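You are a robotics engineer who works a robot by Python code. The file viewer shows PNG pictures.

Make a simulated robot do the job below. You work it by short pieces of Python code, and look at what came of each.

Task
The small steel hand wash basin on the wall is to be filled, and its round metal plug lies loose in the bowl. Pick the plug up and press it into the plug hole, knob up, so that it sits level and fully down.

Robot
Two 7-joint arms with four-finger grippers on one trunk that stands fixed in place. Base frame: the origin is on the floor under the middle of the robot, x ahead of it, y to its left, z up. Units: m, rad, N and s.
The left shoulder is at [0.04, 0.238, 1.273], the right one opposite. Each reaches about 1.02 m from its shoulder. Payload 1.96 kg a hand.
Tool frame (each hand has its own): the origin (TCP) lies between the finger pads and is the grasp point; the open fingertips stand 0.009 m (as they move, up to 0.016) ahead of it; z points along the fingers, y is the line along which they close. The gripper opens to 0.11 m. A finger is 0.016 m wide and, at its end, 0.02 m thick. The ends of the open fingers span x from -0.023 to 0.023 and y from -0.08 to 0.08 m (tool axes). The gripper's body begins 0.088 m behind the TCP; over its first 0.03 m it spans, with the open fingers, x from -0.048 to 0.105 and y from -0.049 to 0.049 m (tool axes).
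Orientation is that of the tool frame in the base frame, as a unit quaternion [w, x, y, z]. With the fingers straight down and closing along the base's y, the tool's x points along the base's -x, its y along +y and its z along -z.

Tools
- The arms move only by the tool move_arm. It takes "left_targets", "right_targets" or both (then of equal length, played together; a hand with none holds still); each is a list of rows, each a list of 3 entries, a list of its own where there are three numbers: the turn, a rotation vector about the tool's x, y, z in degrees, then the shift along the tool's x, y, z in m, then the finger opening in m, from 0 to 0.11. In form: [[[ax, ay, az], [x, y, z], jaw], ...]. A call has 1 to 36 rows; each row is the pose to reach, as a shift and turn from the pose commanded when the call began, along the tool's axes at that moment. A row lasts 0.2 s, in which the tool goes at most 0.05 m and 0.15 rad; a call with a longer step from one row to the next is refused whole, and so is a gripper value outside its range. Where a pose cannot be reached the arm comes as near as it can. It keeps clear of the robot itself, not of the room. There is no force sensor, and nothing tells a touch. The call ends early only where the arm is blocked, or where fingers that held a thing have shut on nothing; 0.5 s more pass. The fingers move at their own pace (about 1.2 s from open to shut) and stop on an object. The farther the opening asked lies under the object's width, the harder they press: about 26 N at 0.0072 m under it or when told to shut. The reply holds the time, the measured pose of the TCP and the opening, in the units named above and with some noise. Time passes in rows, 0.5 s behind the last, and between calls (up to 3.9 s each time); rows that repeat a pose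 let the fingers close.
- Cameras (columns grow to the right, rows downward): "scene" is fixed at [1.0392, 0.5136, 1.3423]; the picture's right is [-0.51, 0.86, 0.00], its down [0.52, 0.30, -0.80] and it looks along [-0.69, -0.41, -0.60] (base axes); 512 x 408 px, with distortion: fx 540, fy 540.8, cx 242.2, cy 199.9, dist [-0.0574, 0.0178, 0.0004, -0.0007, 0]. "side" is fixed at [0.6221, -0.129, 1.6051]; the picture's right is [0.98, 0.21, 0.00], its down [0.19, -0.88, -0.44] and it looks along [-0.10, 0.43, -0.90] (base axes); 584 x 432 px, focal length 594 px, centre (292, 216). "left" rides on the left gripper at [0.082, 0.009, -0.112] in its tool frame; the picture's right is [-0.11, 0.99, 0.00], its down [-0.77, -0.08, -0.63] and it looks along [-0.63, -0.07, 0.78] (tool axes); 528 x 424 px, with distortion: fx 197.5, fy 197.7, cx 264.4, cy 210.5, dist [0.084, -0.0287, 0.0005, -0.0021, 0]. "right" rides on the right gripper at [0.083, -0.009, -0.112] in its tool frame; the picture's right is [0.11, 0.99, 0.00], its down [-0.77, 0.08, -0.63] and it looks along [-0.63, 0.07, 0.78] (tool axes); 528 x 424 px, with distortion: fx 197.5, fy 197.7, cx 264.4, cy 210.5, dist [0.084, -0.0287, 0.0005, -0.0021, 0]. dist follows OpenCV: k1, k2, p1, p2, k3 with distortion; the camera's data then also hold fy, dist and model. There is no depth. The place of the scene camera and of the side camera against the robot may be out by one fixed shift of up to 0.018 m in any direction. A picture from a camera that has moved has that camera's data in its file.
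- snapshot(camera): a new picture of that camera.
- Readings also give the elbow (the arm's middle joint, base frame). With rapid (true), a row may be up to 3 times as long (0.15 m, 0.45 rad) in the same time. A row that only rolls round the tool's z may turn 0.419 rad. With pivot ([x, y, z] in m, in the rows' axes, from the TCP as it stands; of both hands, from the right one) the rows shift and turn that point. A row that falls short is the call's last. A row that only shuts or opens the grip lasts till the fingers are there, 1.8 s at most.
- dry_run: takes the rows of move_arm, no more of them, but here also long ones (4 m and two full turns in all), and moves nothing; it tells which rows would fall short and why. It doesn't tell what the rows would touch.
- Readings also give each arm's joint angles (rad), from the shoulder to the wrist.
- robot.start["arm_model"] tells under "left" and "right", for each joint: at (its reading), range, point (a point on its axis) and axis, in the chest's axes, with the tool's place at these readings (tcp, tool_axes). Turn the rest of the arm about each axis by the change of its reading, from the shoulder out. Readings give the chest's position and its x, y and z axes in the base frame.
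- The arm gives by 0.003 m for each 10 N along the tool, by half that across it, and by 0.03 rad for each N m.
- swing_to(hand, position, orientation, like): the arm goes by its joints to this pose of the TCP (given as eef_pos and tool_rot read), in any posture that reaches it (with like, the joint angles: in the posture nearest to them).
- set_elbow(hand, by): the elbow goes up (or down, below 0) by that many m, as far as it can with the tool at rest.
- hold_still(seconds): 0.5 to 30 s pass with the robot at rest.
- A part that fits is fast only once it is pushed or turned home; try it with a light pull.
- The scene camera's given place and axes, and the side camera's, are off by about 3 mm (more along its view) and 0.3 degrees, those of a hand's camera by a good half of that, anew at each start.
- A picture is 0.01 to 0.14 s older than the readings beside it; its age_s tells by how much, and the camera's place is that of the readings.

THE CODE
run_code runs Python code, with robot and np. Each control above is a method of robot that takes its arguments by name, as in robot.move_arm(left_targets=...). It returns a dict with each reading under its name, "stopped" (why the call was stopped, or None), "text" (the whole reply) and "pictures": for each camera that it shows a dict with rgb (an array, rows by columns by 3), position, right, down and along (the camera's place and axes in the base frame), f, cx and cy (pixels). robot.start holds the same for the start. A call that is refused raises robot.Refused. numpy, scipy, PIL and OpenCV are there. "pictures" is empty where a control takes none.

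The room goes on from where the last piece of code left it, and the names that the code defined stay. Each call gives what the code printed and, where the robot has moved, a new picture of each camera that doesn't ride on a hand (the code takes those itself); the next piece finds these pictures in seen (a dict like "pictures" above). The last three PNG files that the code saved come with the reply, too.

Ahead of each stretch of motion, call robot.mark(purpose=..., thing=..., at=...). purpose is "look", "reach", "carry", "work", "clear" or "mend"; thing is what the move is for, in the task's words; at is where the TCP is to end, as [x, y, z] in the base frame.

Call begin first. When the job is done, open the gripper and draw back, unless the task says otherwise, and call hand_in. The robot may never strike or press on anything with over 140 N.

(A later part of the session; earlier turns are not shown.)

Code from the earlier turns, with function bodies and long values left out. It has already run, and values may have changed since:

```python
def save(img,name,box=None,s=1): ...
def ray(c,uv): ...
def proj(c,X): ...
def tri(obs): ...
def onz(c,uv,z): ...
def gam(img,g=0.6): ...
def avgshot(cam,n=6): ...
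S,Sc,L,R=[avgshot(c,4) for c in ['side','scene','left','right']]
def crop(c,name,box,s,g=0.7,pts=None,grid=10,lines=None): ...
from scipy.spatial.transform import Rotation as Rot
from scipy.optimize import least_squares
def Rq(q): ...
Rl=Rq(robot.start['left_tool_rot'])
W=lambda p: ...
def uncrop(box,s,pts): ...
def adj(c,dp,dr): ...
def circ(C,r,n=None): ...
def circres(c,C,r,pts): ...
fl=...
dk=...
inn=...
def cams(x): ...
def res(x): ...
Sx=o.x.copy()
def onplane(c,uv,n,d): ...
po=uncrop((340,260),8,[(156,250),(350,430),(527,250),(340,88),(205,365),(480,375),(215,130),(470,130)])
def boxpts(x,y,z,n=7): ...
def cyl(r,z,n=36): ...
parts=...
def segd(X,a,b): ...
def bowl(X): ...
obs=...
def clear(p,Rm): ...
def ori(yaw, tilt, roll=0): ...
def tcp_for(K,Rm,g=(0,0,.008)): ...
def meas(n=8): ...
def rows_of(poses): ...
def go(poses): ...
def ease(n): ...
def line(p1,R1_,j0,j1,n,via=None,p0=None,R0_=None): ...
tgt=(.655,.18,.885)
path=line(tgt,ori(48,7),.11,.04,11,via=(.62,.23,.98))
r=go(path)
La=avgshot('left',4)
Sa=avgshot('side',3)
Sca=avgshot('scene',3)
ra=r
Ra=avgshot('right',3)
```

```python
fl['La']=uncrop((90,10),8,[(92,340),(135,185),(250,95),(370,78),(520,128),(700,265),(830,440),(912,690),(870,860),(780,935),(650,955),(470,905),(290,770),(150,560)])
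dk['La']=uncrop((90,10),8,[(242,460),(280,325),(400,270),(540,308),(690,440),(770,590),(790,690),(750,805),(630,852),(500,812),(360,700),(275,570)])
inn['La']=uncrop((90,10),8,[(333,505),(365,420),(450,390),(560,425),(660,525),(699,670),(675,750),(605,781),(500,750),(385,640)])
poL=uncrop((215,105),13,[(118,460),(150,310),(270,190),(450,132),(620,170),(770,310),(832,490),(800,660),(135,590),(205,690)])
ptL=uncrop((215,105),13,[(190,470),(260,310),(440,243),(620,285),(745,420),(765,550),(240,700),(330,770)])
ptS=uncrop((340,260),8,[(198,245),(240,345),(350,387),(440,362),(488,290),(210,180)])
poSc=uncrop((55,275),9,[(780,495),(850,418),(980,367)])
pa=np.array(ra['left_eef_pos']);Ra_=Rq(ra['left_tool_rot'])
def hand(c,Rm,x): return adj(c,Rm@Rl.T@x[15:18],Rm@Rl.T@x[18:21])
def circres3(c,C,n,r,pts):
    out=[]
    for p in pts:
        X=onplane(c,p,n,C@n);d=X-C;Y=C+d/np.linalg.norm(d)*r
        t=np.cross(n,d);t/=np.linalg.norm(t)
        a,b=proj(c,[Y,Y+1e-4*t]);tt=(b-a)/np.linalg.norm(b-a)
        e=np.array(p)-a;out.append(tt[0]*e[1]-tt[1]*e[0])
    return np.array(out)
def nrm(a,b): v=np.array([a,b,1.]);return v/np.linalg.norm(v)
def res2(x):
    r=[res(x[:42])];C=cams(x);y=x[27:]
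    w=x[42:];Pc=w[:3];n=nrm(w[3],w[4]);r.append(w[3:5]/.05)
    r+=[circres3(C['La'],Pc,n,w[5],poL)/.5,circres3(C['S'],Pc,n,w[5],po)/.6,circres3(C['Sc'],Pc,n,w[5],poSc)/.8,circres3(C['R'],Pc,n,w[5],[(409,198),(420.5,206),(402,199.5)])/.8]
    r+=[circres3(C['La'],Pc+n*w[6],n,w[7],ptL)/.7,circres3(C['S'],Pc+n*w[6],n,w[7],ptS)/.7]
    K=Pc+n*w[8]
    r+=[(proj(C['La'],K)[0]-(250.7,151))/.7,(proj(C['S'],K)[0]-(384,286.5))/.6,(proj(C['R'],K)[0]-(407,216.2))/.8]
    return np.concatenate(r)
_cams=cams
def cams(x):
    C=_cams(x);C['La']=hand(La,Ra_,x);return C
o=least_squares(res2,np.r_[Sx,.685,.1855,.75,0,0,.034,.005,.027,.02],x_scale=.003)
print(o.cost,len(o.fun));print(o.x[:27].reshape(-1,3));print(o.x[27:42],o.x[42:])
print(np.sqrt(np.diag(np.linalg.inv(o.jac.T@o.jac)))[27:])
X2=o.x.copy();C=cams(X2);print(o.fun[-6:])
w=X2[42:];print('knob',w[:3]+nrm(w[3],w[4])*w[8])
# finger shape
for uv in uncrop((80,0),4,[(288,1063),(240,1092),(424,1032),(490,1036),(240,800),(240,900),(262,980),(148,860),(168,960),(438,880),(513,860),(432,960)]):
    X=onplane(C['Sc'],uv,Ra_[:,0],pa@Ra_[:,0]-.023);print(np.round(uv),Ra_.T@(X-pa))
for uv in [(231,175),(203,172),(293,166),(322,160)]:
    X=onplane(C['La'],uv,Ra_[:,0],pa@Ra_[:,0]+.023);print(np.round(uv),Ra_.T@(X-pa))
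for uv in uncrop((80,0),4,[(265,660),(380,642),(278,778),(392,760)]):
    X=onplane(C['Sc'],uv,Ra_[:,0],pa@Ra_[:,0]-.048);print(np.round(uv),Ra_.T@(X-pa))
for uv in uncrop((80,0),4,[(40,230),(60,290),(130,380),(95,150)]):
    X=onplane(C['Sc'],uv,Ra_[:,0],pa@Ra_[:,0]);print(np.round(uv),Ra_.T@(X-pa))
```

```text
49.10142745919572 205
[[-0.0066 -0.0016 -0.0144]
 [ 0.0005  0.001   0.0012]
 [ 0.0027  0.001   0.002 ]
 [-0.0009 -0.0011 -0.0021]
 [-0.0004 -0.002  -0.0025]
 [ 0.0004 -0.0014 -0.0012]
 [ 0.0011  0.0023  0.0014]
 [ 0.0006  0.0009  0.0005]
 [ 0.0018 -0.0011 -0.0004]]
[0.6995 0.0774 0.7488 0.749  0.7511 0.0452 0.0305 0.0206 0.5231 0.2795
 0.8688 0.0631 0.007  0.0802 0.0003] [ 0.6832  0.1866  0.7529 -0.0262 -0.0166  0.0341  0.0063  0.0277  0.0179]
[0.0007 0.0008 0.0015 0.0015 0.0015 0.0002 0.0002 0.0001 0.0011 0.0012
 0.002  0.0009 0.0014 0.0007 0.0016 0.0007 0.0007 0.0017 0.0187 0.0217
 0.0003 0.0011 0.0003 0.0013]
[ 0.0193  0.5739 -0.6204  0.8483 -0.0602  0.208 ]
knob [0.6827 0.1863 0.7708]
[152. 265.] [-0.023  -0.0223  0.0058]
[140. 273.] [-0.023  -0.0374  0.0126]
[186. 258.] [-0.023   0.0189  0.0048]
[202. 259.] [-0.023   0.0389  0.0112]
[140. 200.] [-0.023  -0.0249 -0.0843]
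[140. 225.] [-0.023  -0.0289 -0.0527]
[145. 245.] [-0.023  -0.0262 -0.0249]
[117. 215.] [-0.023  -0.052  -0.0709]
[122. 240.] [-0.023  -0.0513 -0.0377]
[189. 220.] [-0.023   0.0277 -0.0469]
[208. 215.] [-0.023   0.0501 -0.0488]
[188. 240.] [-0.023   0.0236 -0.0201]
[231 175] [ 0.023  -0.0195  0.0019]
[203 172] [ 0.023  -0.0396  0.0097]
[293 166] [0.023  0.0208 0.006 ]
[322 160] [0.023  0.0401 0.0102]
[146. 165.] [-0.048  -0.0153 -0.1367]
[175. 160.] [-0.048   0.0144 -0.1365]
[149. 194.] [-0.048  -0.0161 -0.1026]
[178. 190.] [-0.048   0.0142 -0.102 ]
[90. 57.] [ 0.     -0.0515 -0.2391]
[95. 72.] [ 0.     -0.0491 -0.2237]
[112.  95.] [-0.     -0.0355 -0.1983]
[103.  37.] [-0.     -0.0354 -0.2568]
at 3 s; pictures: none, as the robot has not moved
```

```python
print('tapbase',tri([(C['S'],(503.5,371)),(C['L'],(67.5,287))]))
print('spout',tri([(C['S'],(436,343)),(C['L'],(14,279.5))]))
yt=.0765
for uv in [(14,279.5),(7,276),(21,282),(3,292),(-3,308)]: print(uv,onplane(C['L'],uv,(0,1,0),yt))
for uv in [(427,342),(436,343),(440,337),(452,335),(463,317),(550,337)]: print(uv,onplane(C['S'],uv,(0,1,0),yt))
for uv in [(380,185),(300,232),(250,263),(405,120),(380,50),(100,222)]: print('rim',uv,onz(C['La'],uv,.866))
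for uv in uncrop((200,100),3,[(420,342),(730,402),(812,490),(320,395),(250,650)]): print('rimS',onz(C['S'],uv,.866))
for uv in [(285,152),(262,176),(310,125)]: print('foot',uv,onz(C['La'],uv,.757))
for uv in uncrop((200,100),3,[(420,476),(650,520)]): print('footS',onz(C['S'],uv,.757))
sp=[(.7405,yt,.921),(.7405,yt,.94),(.749,yt,.956),(.77,yt,.961),(.8,yt,.955),(.83,yt,.938)]
def spout(X):
    d=np.min([segd(X,a,b) for a,b in zip(sp[1:],sp[2:])],0)-.011
    q=np.stack([np.hypot(X[:,0]-.7405,X[:,1]-yt)-.011,abs(X[:,2]-.927)-.013],1)
    return np.minimum(d,np.linalg.norm(np.maximum(q,0),axis=1)+np.minimum(q.max(1),0))
obs['spout']=spout
obs['lever']=lambda X:segd(X,(.75,yt,1.02),(.83,yt,1.01))-.009
parts['box']=boxpts((-.048,-.027),(-.016,.016),(-.137,-.1))
parts['cam']=boxpts((.07,.107),(-.003,.021),(-.135,-.1))
parts['fing']=np.vstack([boxpts((-.023,.023),(-y,y),(z,z),3) for y,z in[(.036,.012),(.045,-.01),(.052,-.04),(.052,-.07),(.05,-.088)]])
parts['wrist']=np.vstack([cyl(r,z) for r,z in[(.04,-.19),(.047,-.203),(.055,-.215),(.062,-.23),(.062,-.245),(.055,-.26),(.05,-.28)]])
def ori2(yaw,lean,ldir): # body leans toward base direction -(cos ldir, sin ldir)
    a=np.radians(ldir);ax=np.array([np.sin(a),-np.cos(a),0])
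    return Rot.from_rotvec(ax*np.radians(lean)).as_matrix()@ori(yaw,0)
print(ori2(30,10,30)-ori(30,10))
g=(0,0,.002)
for lean in(7,9,11):
  for yaw in(0,30,40,50,90):
    Rm=ori2(yaw,lean,0);print('drain',lean,yaw,clear(tcp_for((.6995,.0774,.768),Rm,g),Rm)[:3],clear(tcp_for((.6975,.0774,.78),Rm,g),Rm)[:1])
for yaw,lean,ld in[(85,5,45),(80,5,50),(85,5,70),(90,5,60),(75,5,60)]:
    Rm=ori2(yaw,lean,ld);print('plug',yaw,lean,ld,clear(tcp_for((.6827,.1863,.771),Rm,g),Rm)[:4])
```

```text
tapbase (array([0.831 , 0.0733, 0.8736]), [array([ 0.7, -0.4]), array([-0.3, -0.4])])
spout (array([0.7399, 0.0762, 0.916 ]), [array([ 0., -0.]), array([ 0., -0.])])
(14, 279.5) [0.7396 0.0765 0.9162]
(7, 276) [0.7278 0.0765 0.9183]
(21, 282) [0.7509 0.0765 0.9131]
(3, 292) [0.7416 0.0765 0.9343]
(-3, 308) [0.7527 0.0765 0.9513]
(427, 342) [0.7304 0.0765 0.9114]
(436, 343) [0.74   0.0765 0.9149]
(440, 337) [0.739  0.0765 0.9402]
(452, 335) [0.7485 0.0765 0.9561]
(463, 317) [0.7442 0.0765 1.0196]
(550, 337) [0.831  0.0765 1.0143]
rim (380, 185) [0.5957 0.246  0.866 ]
rim (300, 232) [0.6736 0.2454 0.866 ]
rim (250, 263) [0.752  0.2462 0.866 ]
rim (405, 120) [0.5646 0.2096 0.866 ]
rim (380, 50) [0.5598 0.1678 0.866 ]
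rim (100, 222) [0.7794 0.1016 0.866 ]
rimS [0.6005 0.2418 0.866 ]
rimS [0.7418 0.2421 0.866 ]
rimS [0.7814 0.2073 0.866 ]
rimS [0.5614 0.2058 0.866 ]
rimS [0.557  0.0837 0.866 ]
foot (285, 152) [0.6609 0.2237 0.757 ]
foot (262, 176) [0.7079 0.2263 0.757 ]
foot (310, 125) [0.6191 0.2208 0.757 ]
footS [0.6119 0.2228 0.757 ]
footS [0.7285 0.2242 0.757 ]
[[ 0.  0. -0.]
 [ 0.  0.  0.]
 [ 0.  0.  0.]]
drain 7 0 [(0.0022, 'box-spout'), (0.0101, 'wrist-lever'), (0.0116, 'flange-spout')] [(0.0006, 'box-spout')]
drain 7 30 [(0.0037, 'box-spout'), (0.0101, 'wrist-lever'), (0.0116, 'flange-spout')] [(0.0039, 'box-spout')]
drain 7 40 [(0.0066, 'body-spout'), (0.0101, 'wrist-lever'), (0.0115, 'box-spout')] [(0.0069, 'body-spout')]
drain 7 50 [(-0.0003, 'body-spout'), (0.0101, 'wrist-lever'), (0.0116, 'flange-spout')] [(-0.0001, 'body-spout')]
drain 7 90 [(-0.001, 'body-spout'), (0.0101, 'wrist-lever'), (0.0116, 'flange-spout')] [(-0.0007, 'body-spout')]
drain 9 0 [(0.0045, 'box-spout'), (0.0155, 'cam-bowl'), (0.0167, 'flange-spout')] [(0.0046, 'box-spout')]
drain 9 30 [(0.0067, 'box-spout'), (0.0167, 'flange-spout'), (0.0169, 'body-spout')] [(0.0068, 'box-spout')]
drain 9 40 [(0.0108, 'body-spout'), (0.0145, 'box-spout'), (0.0167, 'flange-spout')] [(0.011, 'body-spout')]
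drain 9 50 [(0.0026, 'body-spout'), (0.0167, 'flange-spout'), (0.019, 'wrist-lever')] [(0.0025, 'body-spout')]
drain 9 90 [(0.0042, 'body-spout'), (0.0167, 'flange-spout'), (0.019, 'wrist-lever')] [(0.004, 'body-spout')]
drain 11 0 [(0.0094, 'box-spout'), (0.0113, 'cam-bowl'), (0.0218, 'flange-spout')] [(0.0091, 'box-spout')]
drain 11 30 [(0.0109, 'box-spout'), (0.0151, 'cam-bowl'), (0.0207, 'body-spout')] [(0.0106, 'box-spout')]
drain 11 40 [(0.0141, 'body-spout'), (0.0179, 'box-spout'), (0.0218, 'flange-spout')] [(0.0139, 'body-spout')]
drain 11 50 [(0.0056, 'body-spout'), (0.0218, 'flange-spout'), (0.0226, 'fing-bowl')] [(0.0055, 'body-spout')]
drain 11 90 [(0.0083, 'body-spout'), (0.0218, 'flange-spout'), (0.0271, 'wrist-lever')] [(0.0082, 'body-spout')]
plug 85 5 45 [(0.0083, 'fing-bowl'), (0.0088, 'box-bowl'), (0.0238, 'body-bowl'), (0.0489, 'flange-bowl')]
plug 80 5 50 [(0.0055, 'fing-bowl'), (0.0088, 'box-bowl'), (0.0204, 'body-bowl'), (0.0494, 'flange-bowl')]
plug 85 5 70 [(0.0084, 'fing-bowl'), (0.0113, 'box-bowl'), (0.026, 'body-bowl'), (0.0465, 'wrist-lever')]
plug 90 5 60 [(0.0113, 'fing-bowl'), (0.0116, 'box-bowl'), (0.0293, 'body-bowl'), (0.0492, 'wrist-lever')]
plug 75 5 60 [(0.003, 'fing-bowl'), (0.0096, 'box-bowl'), (0.0178, 'body-bowl'), (0.0496, 'wrist-lever')]
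at 3 s; pictures: none, as the robot has not moved
```

```python
Rg=ori2(82,5.5,45)
path=line((.681,.184,.803),Rg,.04,.034,9,via=(.678,.172,.86))
print([clear(p,Rm)[0] for p,Rm,j in path])
robot.mark(purpose='reach',thing='plug',at=[.683,.186,.775])
rb=go(path)
Lb=avgshot('left',5);Sb=avgshot('side',3);Scb=avgshot('scene',3);Rb=avgshot('right',3)
crop(Lb,'a.png',(0,0,528,424),2,grid=50)
crop(Lb,'b.png',(195,100,335,230),8,g=.7)
crop(Rb,'c.png',(380,170,470,260),10,g=.6)
```

```text
[(0.0163, 'fing-bowl'), (0.0175, 'fing-bowl'), (0.0187, 'fing-bowl'), (0.0192, 'fing-bowl'), (0.0187, 'fing-bowl'), (0.0174, 'fing-bowl'), (0.0155, 'fing-bowl'), (0.0138, 'fing-bowl'), (0.0131, 'fing-bowl')]
stopped None [0.6812, 0.1836, 0.8048] 0.0365 [0.962, 0.394, -1.101, 1.274, 1.506, -1.918, 2.786] [0.3916, 0.3805, 1.0428]
err [ 0.0002 -0.0004  0.0018] [0.0651 0.1865 0.3541]
at 5 s; pictures: scene, side, a.png, b.png, c.png
```

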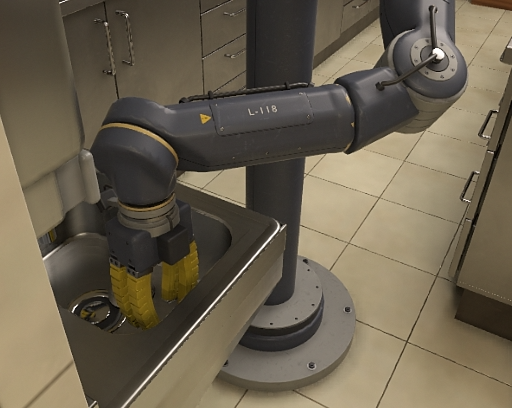

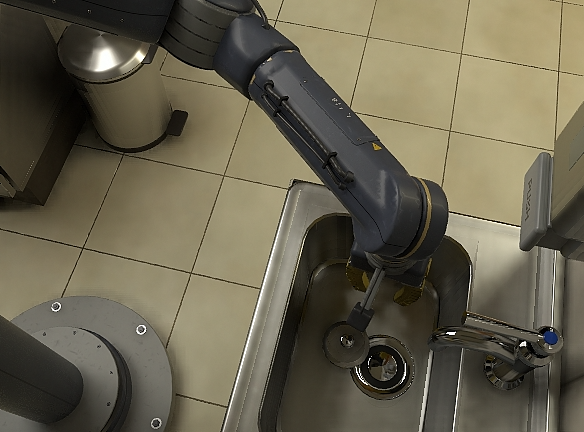

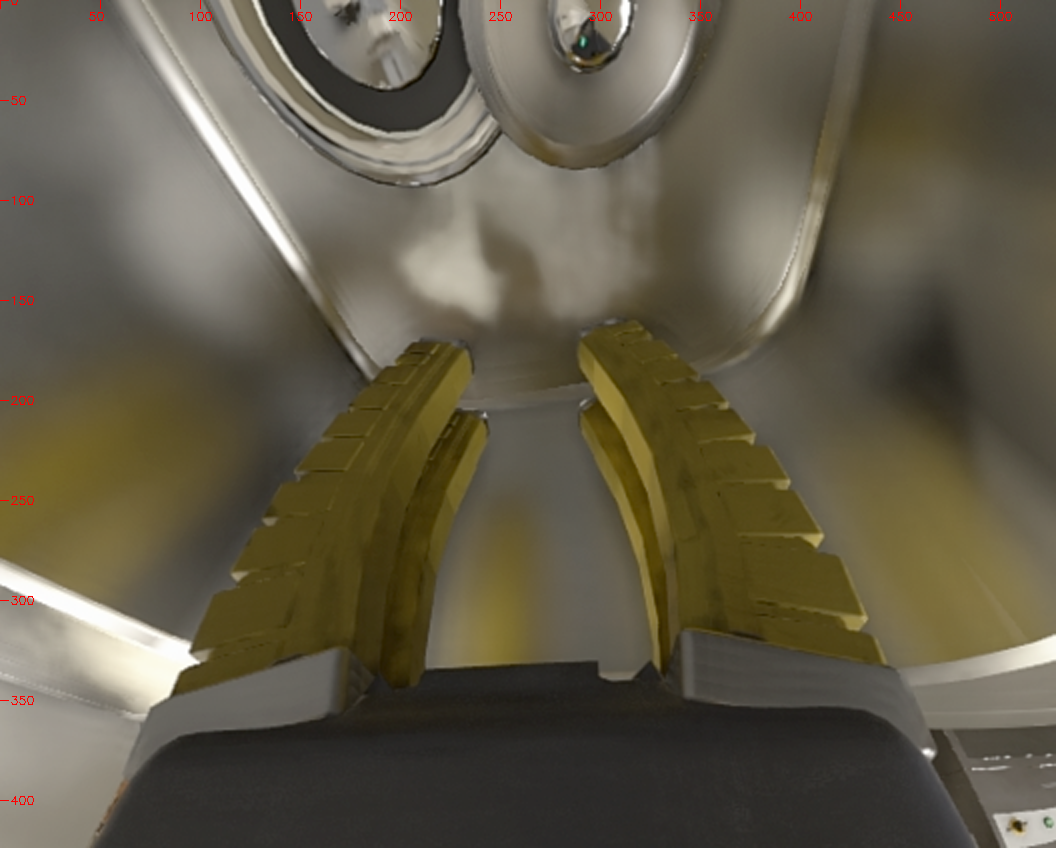

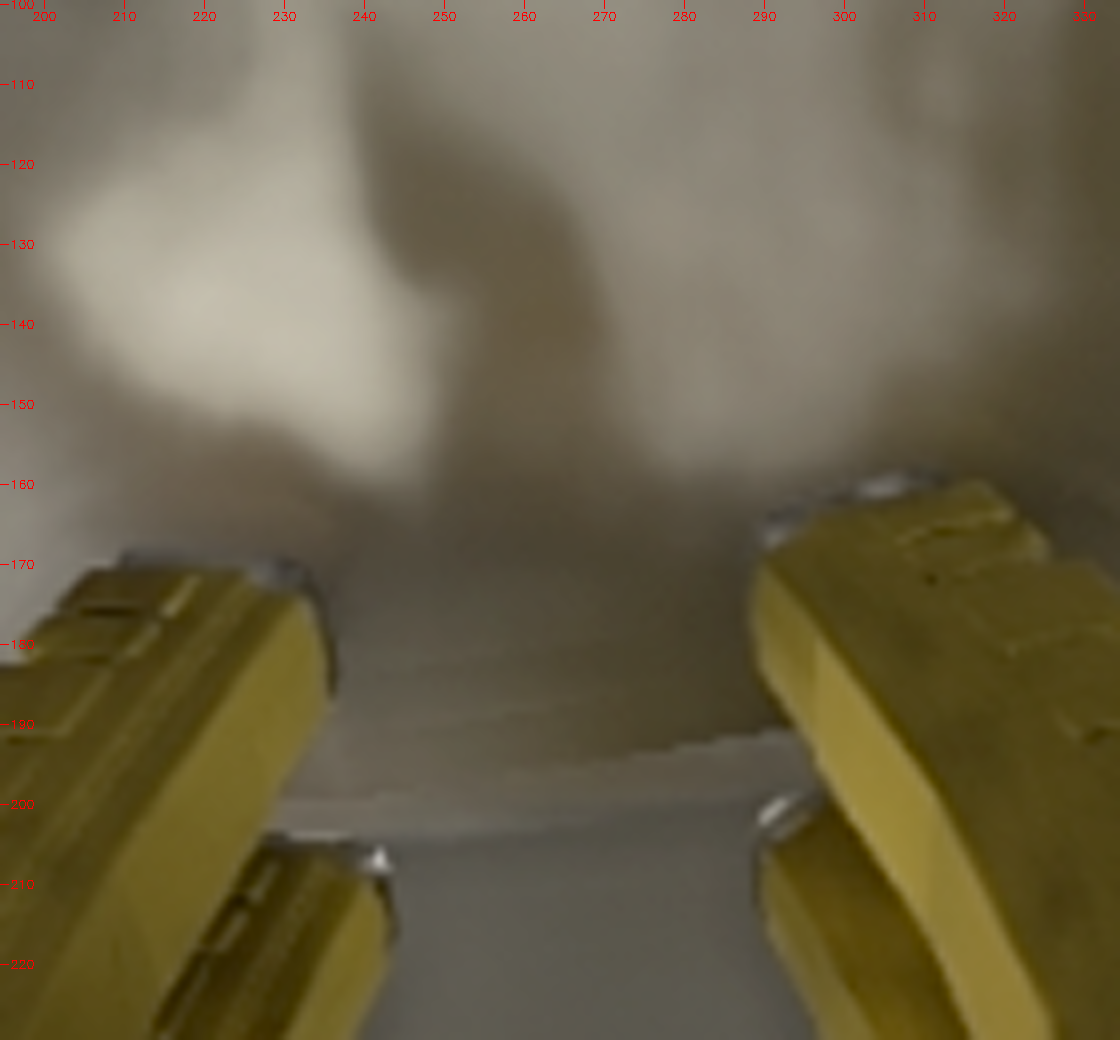

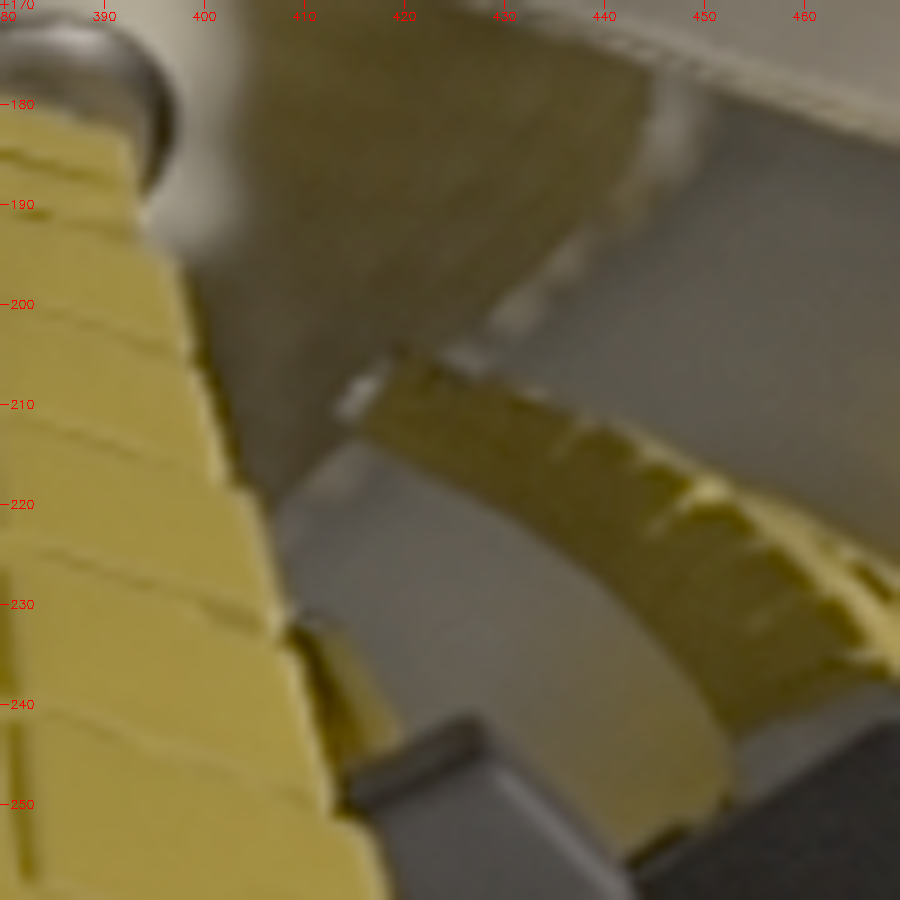

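```python
Lb2=avgshot('left',5);Sb2=avgshot('side',4);Scb2=avgshot('scene',3)
print(np.abs(Lb2['rgb'].astype(int)-Lb['rgb'])[:90,220:370].mean(),np.abs(Sb2['rgb'].astype(int)-Sb['rgb'])[315:375,320:375].mean())
print({k:v for k,v in Lb2.items() if k!='rgb'})
crop(Lb2,'a.png',(90,0,380,110),4,g=.8)
crop(Sb2,'b.png',(310,300,425,410),9,g=.6)
crop(Scb2,'c.png',(55,250,210,345),7,g=.6)
```

```text
2.057827160493827 0.4447474747474747
{'position': array([0.6531, 0.0971, 0.9086]), 'right': array([-0.9669,  0.25  , -0.0504]), 'down': array([0.1479, 0.7104, 0.6881]), 'along': array([ 0.2078,  0.6578, -0.7239]), 'f': 197.5, 'cx': 264.4, 'cy': 210.5, 'fy': 197.7, 'dist': array([ 0.084 , -0.0287,  0.0005, -0.0021,  0.    ]), 'model': 'radial', 'age_s': 0.049}
at 5 s; pictures: a.png, b.png, c.png
```

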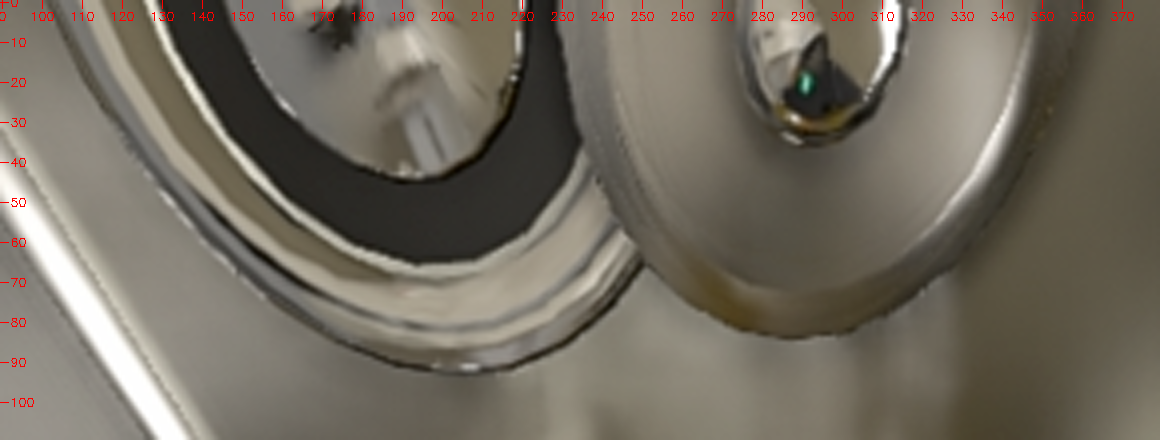

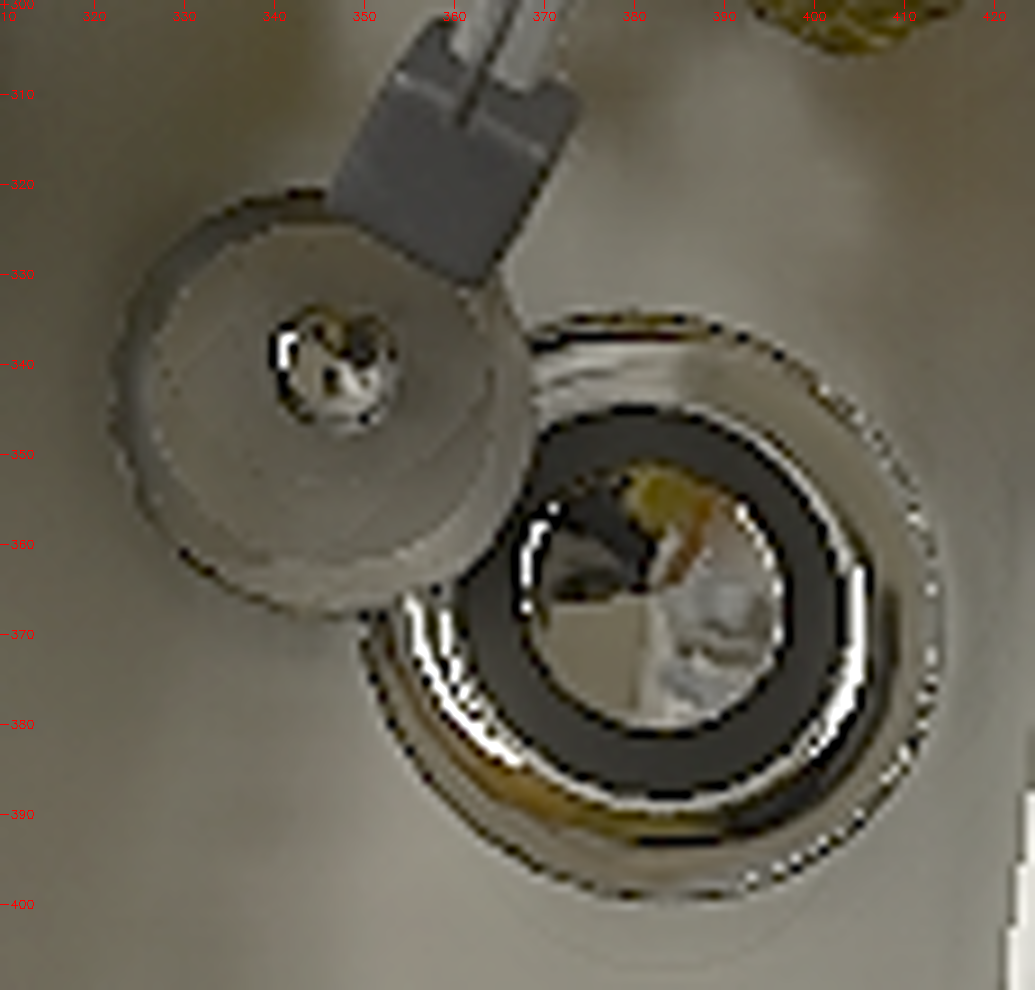

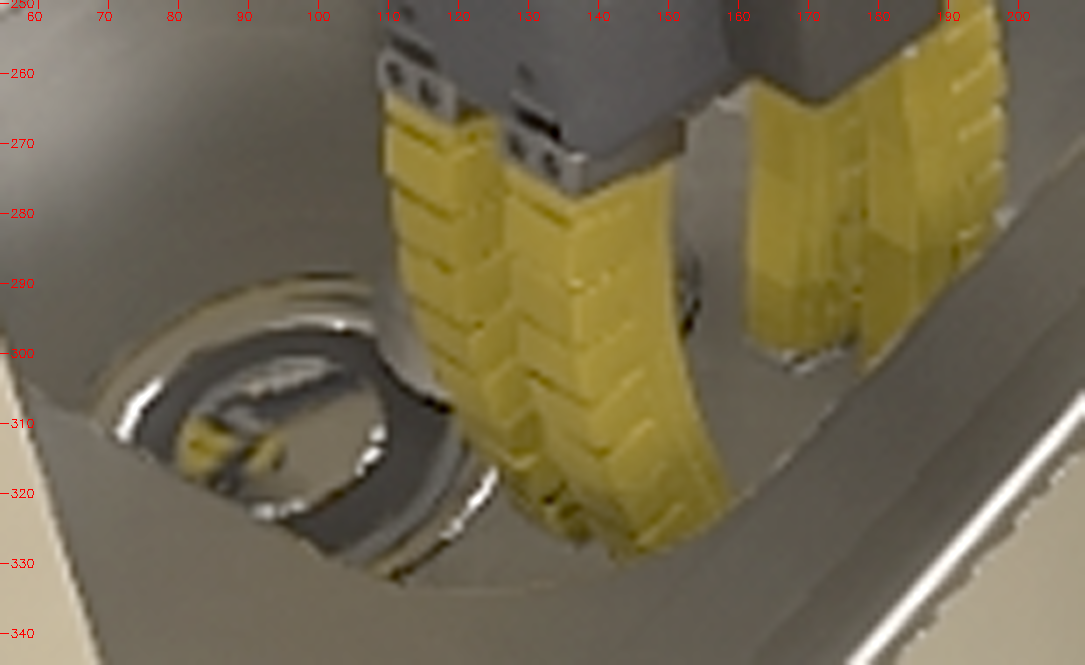

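```python
Rb_=Rq(rb['left_tool_rot']);pb=np.array(rb['left_eef_pos'])
U=lambda p:uncrop((90,0),4,p)
fl['Lb']=U([(62,30),(120,140),(200,240),(300,325),(400,367),(470,375),(560,348),(640,268)])
dk['Lb']=U([(172,10),(215,105),(290,195),(370,252),(440,264),(520,235),(575,155)])
inn['Lb']=U([(240,10),(280,100),(350,160),(420,181),(480,152),(518,80),(523,20)])
poLb=U([(558,20),(580,135),(640,250),(720,318),(790,339),(880,322),(960,260),(1040,140),(1080,30)])
ptLb=U([(595,30),(620,150),(690,250),(790,291),(900,265),(980,180),(1028,60)])
U=lambda p:uncrop((310,300),9,p)
poSb=U([(110,400),(140,280),(220,207),(310,187),(535,400),(512,510),(440,590),(330,618),(190,560),(125,480),(515,320)])
ptSb=U([(143,390),(180,290),(290,222),(497,390),(440,530),(320,566),(190,505)])
def cams(x):
    C=_cams(x);C['La']=hand(La,Ra_,x);C['Lb']=hand(Lb2,Rb_,x);return C
def res3(x):
    r=[res2(x[:51])];C=cams(x);w=x[42:51];v=x[51:]
    Pc=v[:3];n=nrm(v[3],v[4]);r.append(v[3:5]/.05)
    r+=[circres3(C['Lb'],Pc,n,w[5],poLb)/.8,circres3(C['S'],Pc,n,w[5],poSb)/.6,circres3(C['Sc'],Pc,n,w[5],uncrop((55,250),7,[(372,300),(385,365),(420,400),(455,415)]))/.8,circres3(C['R'],Pc,n,w[5],[(385,171),(393,174),(397.3,181.5),(395,188.5)])/.8]
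    r+=[circres3(C['Lb'],Pc+n*w[6],n,w[7],ptLb)/1.2,circres3(C['S'],Pc+n*w[6],n,w[7],ptSb)/.7]
    K=Pc+n*w[8]
    r+=[(proj(C['S'],K)[0]-U([(334,370)])[0])/.6]
    return np.concatenate(r)
o=least_squares(res3,np.r_[X2,.645,.1,.752,0,0],x_scale=.003)
print(o.cost,len(o.fun));print(o.x[:27].reshape(-1,3));print(o.x[27:42],o.x[42:51],o.x[51:])
print(np.sqrt(np.diag(np.linalg.inv(o.jac.T@o.jac)))[27:])
X3=o.x.copy();C=cams(X3);v=X3[51:];w=X3[42:51];K=v[:3]+nrm(v[3],v[4])*w[8];print('knob',K,o.fun[-2:])
for uv in uncrop((90,0),4,[(735,20),(748,90),(805,145),(870,110),(908,20)]):
    o_,d=ray(C['Lb'],uv);print(np.linalg.norm(np.cross(K-o_,d)))
for yaw,lean,ld in[(82,5.5,45),(70,5,33),(60,5,23),(60,3,23),(55,3,20),(50,0,0),(65,5,28),(60,5,45)]:
    Rm=ori2(yaw,lean,ld);print('plug',yaw,lean,ld,clear(tcp_for(K,Rm,g),Rm)[:3])
```

```text
104.20407333848914 273
[[-0.008  -0.0002 -0.0168]
 [ 0.0012  0.0018  0.0007]
 [ 0.0048 -0.0017  0.0039]
 [-0.0017 -0.0018 -0.0018]
 [ 0.0033 -0.0011  0.0012]
 [ 0.0033  0.001  -0.0023]
 [ 0.0021  0.0024 -0.0006]
 [ 0.001   0.0021  0.0011]
 [ 0.0037 -0.002   0.0003]]
[ 0.7003  0.0811  0.7489  0.7483  0.7505  0.0453  0.0303  0.0203  0.5248
  0.2821  0.869   0.0623  0.0067  0.0792 -0.0002] [ 0.684   0.1902  0.7526 -0.0164 -0.0081  0.0341  0.0059  0.0278  0.0177] [ 0.6448  0.1001  0.7521  0.0237 -0.0149]
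[0.0005 0.0004 0.0014 0.0014 0.0014 0.0002 0.0001 0.0001 0.0011 0.0011
 0.0019 0.0009 0.0014 0.0007 0.0016 0.0005 0.0004 0.0015 0.017  0.0192
 0.0002 0.0009 0.0002 0.0012 0.0005 0.0005 0.0015 0.0203 0.0247]
knob [0.6452 0.0998 0.7698] [0.1113 0.4874]
0.009945671458442959
0.009911390013511585
0.010455359139896134
0.01000314816461158
0.010024709960893734
plug 82 5.5 45 [(0.0193, 'fing-bowl'), (0.0254, 'body-bowl'), (0.0424, 'cam-bowl')]
plug 70 5 33 [(0.0171, 'fing-bowl'), (0.0214, 'cam-bowl'), (0.022, 'body-bowl')]
plug 60 5 23 [(0.0053, 'cam-bowl'), (0.0171, 'fing-bowl'), (0.0207, 'body-bowl')]
plug 60 3 23 [(0.0089, 'cam-bowl'), (0.0186, 'fing-bowl'), (0.0238, 'body-bowl')]
plug 55 3 20 [(0.0019, 'cam-bowl'), (0.0193, 'fing-bowl'), (0.024, 'body-bowl')]
plug 50 0 0 [(0.0013, 'cam-bowl'), (0.0228, 'fing-bowl'), (0.0295, 'body-bowl')]
plug 65 5 28 [(0.0131, 'cam-bowl'), (0.0169, 'fing-bowl'), (0.0211, 'body-bowl')]
plug 60 5 45 [(0.007, 'cam-bowl'), (0.0179, 'fing-bowl'), (0.0225, 'body-bowl')]
at 5 s; pictures: none, as the robot has not moved
```

```python
def half(c): c=dict(c);c['cx']-=.5;c['cy']-=.5;return c
EX=np.zeros(18);HALF=True
def cams(x):
    C=_cams(x);C['La']=hand(La,Ra_,x);C['Lb']=hand(Lb2,Rb_,x)
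    for i,k in enumerate(['L','La','Lb']): C[k]=adj(C[k],EX[6*i:6*i+3],EX[6*i+3:6*i+6])
    return {k:half(c) for k,c in C.items()} if HALF else C
def res4(x):
    EX[:]=x[56:];return np.r_[res3(x[:56]),x[56:]/np.tile([.0006]*3+[.002]*3,3)]
for HALF in(False,True):
    o=least_squares(res4,np.r_[X3,np.zeros(18)],x_scale=.003,max_nfev=8);res4(o.x)
    print(HALF,o.cost,len(o.fun));print(o.x[:3],o.x[15:21]);print(o.x[27:35],o.x[42:51],o.x[51:56]);print(o.x[56:].reshape(3,6))
X4=o.x.copy();C=cams(X4);v=X4[51:56];w=X4[42:51];K=v[:3]+nrm(v[3],v[4])*w[8];print('knob',K)
for c,r in[(La,ra),(Lb2,rb),(L,robot.start)]:
    Rm=Rq(r['left_tool_rot']);print(Rm.T@(c['position']-r['left_eef_pos']),Rm.T@c['along'],Rm.T@c['right'])
pts=[]
for sx in(-.023,-.007,.007,.023):
    for sy in(-1,1):
        pts+=[pb+Rb_@np.array([sx,sy*.0182,.005]),pb+Rb_@np.array([sx,sy*.0365,.013])]
crop(Lb2,'a.png',(195,145,335,230),8,g=.6,pts=proj(C['Lb'],pts))
```

```text
False 83.79964575960463 291
[-0.0055 -0.002  -0.0127] [ 0.0002 -0.0004 -0.0012 -0.001   0.0014  0.001 ]
[0.7009 0.0771 0.7487 0.7481 0.7502 0.0456 0.0305 0.0204] [ 0.6845  0.1868  0.752  -0.0224 -0.0068  0.0343  0.006   0.0279  0.0178] [ 0.6448  0.0962  0.752   0.0357 -0.0113]
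[[ 0.0003 -0.0002 -0.0002  0.0013  0.0002  0.0009]
 [ 0.0004 -0.0002  0.     -0.0011 -0.0024 -0.0002]
 [-0.0006 -0.0003 -0.0001 -0.0013  0.0011 -0.0005]]
True 84.93776177019102 291
[-0.006  -0.0021 -0.0122] [ 0.0003 -0.0007 -0.0012 -0.0014  0.0018  0.0004]
[0.7009 0.0774 0.7492 0.7486 0.7507 0.0456 0.0305 0.0204] [ 0.6846  0.1871  0.7526 -0.0217 -0.0078  0.0343  0.0059  0.0279  0.0178] [ 0.6449  0.0965  0.7525  0.0332 -0.0133]
[[ 0.0002 -0.0002 -0.0002  0.0012  0.0006  0.0005]
 [ 0.0005 -0.0002 -0.0001 -0.0011 -0.0024 -0.0002]
 [-0.0006 -0.0002  0.     -0.0013  0.001  -0.0005]]
knob [0.6455 0.0962 0.7702]
[ 0.0829  0.0096 -0.1134] [-0.6248 -0.0657  0.778 ] [-0.1061  0.9943 -0.0013]
[ 0.0817  0.0089 -0.1108] [-0.6256 -0.066   0.7773] [-0.1049  0.9945  0.0001]
[ 0.0837  0.0115 -0.1125] [-0.6265 -0.0689  0.7765] [-0.1085  0.9941  0.0007]
at 5 s; pictures: a.png
```

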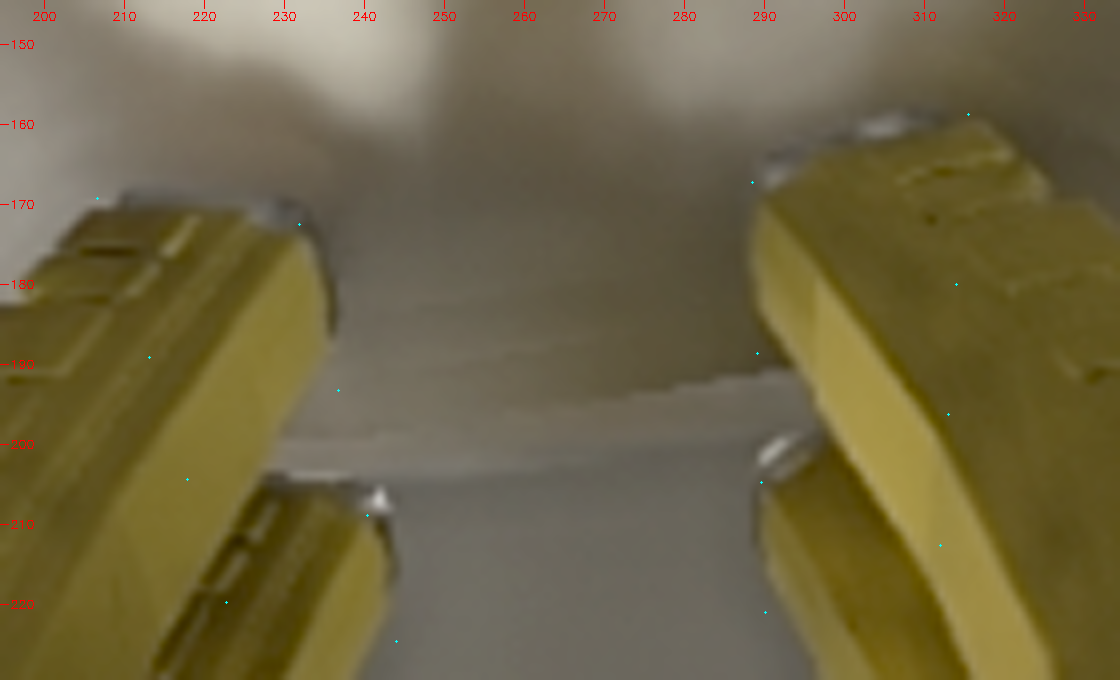

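```python
D=np.array([.7008,.0773,.768]);g=np.array([-.015,0,.003])
yt=.0765
out=[]
for lean in(5,6,7,8):
  best=[]
  for yaw in range(50,85,5):
    for dl in(0,-15,-30):
        Rm=ori2(yaw,lean,yaw+dl);a=clear(tcp_for(D,Rm,g),Rm);b=clear(tcp_for(D+[0,0,.01],Rm,g),Rm)
        best.append((min(a[0][0],b[0][0]),yaw,dl,a[:3]))
  for dl in(0,-15,-30): print(lean,max([b for b in best if b[2]==dl]))
for yaw,lean,ld in[(65,5,55),(70,5,60),(75,5,65)]:
    Rm=ori2(yaw,lean,ld);print('plug',yaw,lean,ld,clear(tcp_for(K,Rm,g),Rm)[:3])
# wrist bulge
wc=pb+Rb_@np.array([0,0,-.228])
for uv in[(446,205),(445,225),(440,186),(435,245)]:
    o_,d=ray(C['S'],uv);print(np.linalg.norm(np.cross(wc-o_,d)))
```

```text
5 (0.0055, 55, 0, [(0.0055, 'wrist-lever'), (0.0071, 'box-spout'), (0.0121, 'body-spout')])
5 (0.0083, 55, -15, [(0.0084, 'wrist-lever'), (0.0098, 'box-spout'), (0.0114, 'body-spout')])
5 (0.0099, 50, -30, [(0.0107, 'wrist-lever'), (0.0108, 'box-spout'), (0.013, 'body-spout')])
6 (0.0076, 60, 0, [(0.0076, 'wrist-lever'), (0.0085, 'box-spout'), (0.0115, 'body-spout')])
6 (0.0099, 60, -15, [(0.0104, 'wrist-lever'), (0.011, 'body-spout'), (0.012, 'box-spout')])
6 (0.0116, 55, -30, [(0.0127, 'body-spout'), (0.0136, 'wrist-lever'), (0.0138, 'box-spout')])
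7 (0.0092, 65, 0, [(0.0093, 'wrist-lever'), (0.0098, 'box-spout'), (0.0108, 'body-spout')])
7 (0.0122, 60, -15, [(0.0127, 'box-spout'), (0.0135, 'body-spout'), (0.0147, 'wrist-lever')])
7 (0.0137, 55, -30, [(0.0151, 'body-spout'), (0.0152, 'box-spout'), (0.018, 'wrist-lever')])
8 (0.0094, 65, 0, [(0.0099, 'box-spout'), (0.0124, 'wrist-lever'), (0.0134, 'body-spout')])
8 (0.0131, 60, -15, [(0.0137, 'box-spout'), (0.0161, 'body-spout'), (0.019, 'wrist-lever')])
8 (0.0159, 55, -30, [(0.0168, 'box-spout'), (0.0173, 'body-spout'), (0.0223, 'wrist-lever')])
plug 65 5 55 [(0.0096, 'cam-bowl'), (0.0121, 'fing-bowl'), (0.0177, 'body-bowl')]
plug 70 5 60 [(0.0137, 'fing-bowl'), (0.0194, 'cam-bowl'), (0.02, 'body-bowl')]
plug 75 5 65 [(0.0158, 'fing-bowl'), (0.0228, 'body-bowl'), (0.0296, 'cam-bowl')]
0.05019265136147917
0.04908791247258361
0.052706668077411194
0.048995546736820196
at 5 s; pictures: none, as the robot has not moved
```

```python
Rg=ori2(72,5,57)
pg=tcp_for(K,Rg,g);print(pg)
path=line(pg+[0,0,.028],Rg,.034,.034,7,via=(.650,.105,.815))
print([clear(p,Rm)[0] for p,Rm,j in path])
robot.mark(purpose='reach',thing='plug',at=pg.round(4).tolist())
rc=go(path)
Lc=avgshot('left',5);Sc_=avgshot('side',3);Scc=avgshot('scene',3)
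print({k:v for k,v in Lc.items() if k!='rgb'})
crop(Lc,'a.png',(0,0,528,424),2,grid=50)
Cc=half(hand(Lc,Rg,X4))
crop(Lc,'b.png',(195,110,335,240),8,g=.7,pts=np.vstack([proj(Cc,K),proj(Cc,circ(v[:3],.0343,36))]))
crop(Scc,'c.png',(60,210,210,345),7,g=.6,pts=proj(C['Sc'],K))
```

```text
[0.6408 0.0818 0.772 ]
[(0.0215, 'fing-bowl'), (0.0385, 'body-spout'), (0.0347, 'body-spout'), (0.0302, 'fing-bowl'), (0.0235, 'fing-bowl'), (0.0196, 'fing-bowl'), (0.0183, 'fing-bowl')]
stopped None [0.6409, 0.0835, 0.7987] 0.0365 [0.96, 0.272, -1.183, 1.335, 1.531, -1.995, 2.845] [0.4025, 0.3265, 1.0338]
err [ 0.0001  0.0017 -0.0013] [0.1769 0.0854 0.1561]
{'position': array([0.6014, 0.0015, 0.9046]), 'right': array([-0.9113,  0.4113, -0.02  ]), 'down': array([0.2832, 0.6612, 0.6947]), 'along': array([ 0.299 ,  0.6274, -0.7189]), 'f': 197.5, 'cx': 264.4, 'cy': 210.5, 'fy': 197.7, 'dist': array([ 0.084 , -0.0287,  0.0005, -0.0021,  0.    ]), 'model': 'radial', 'age_s': 0.019}
at 7 s; pictures: scene, side, a.png, b.png, c.png
```

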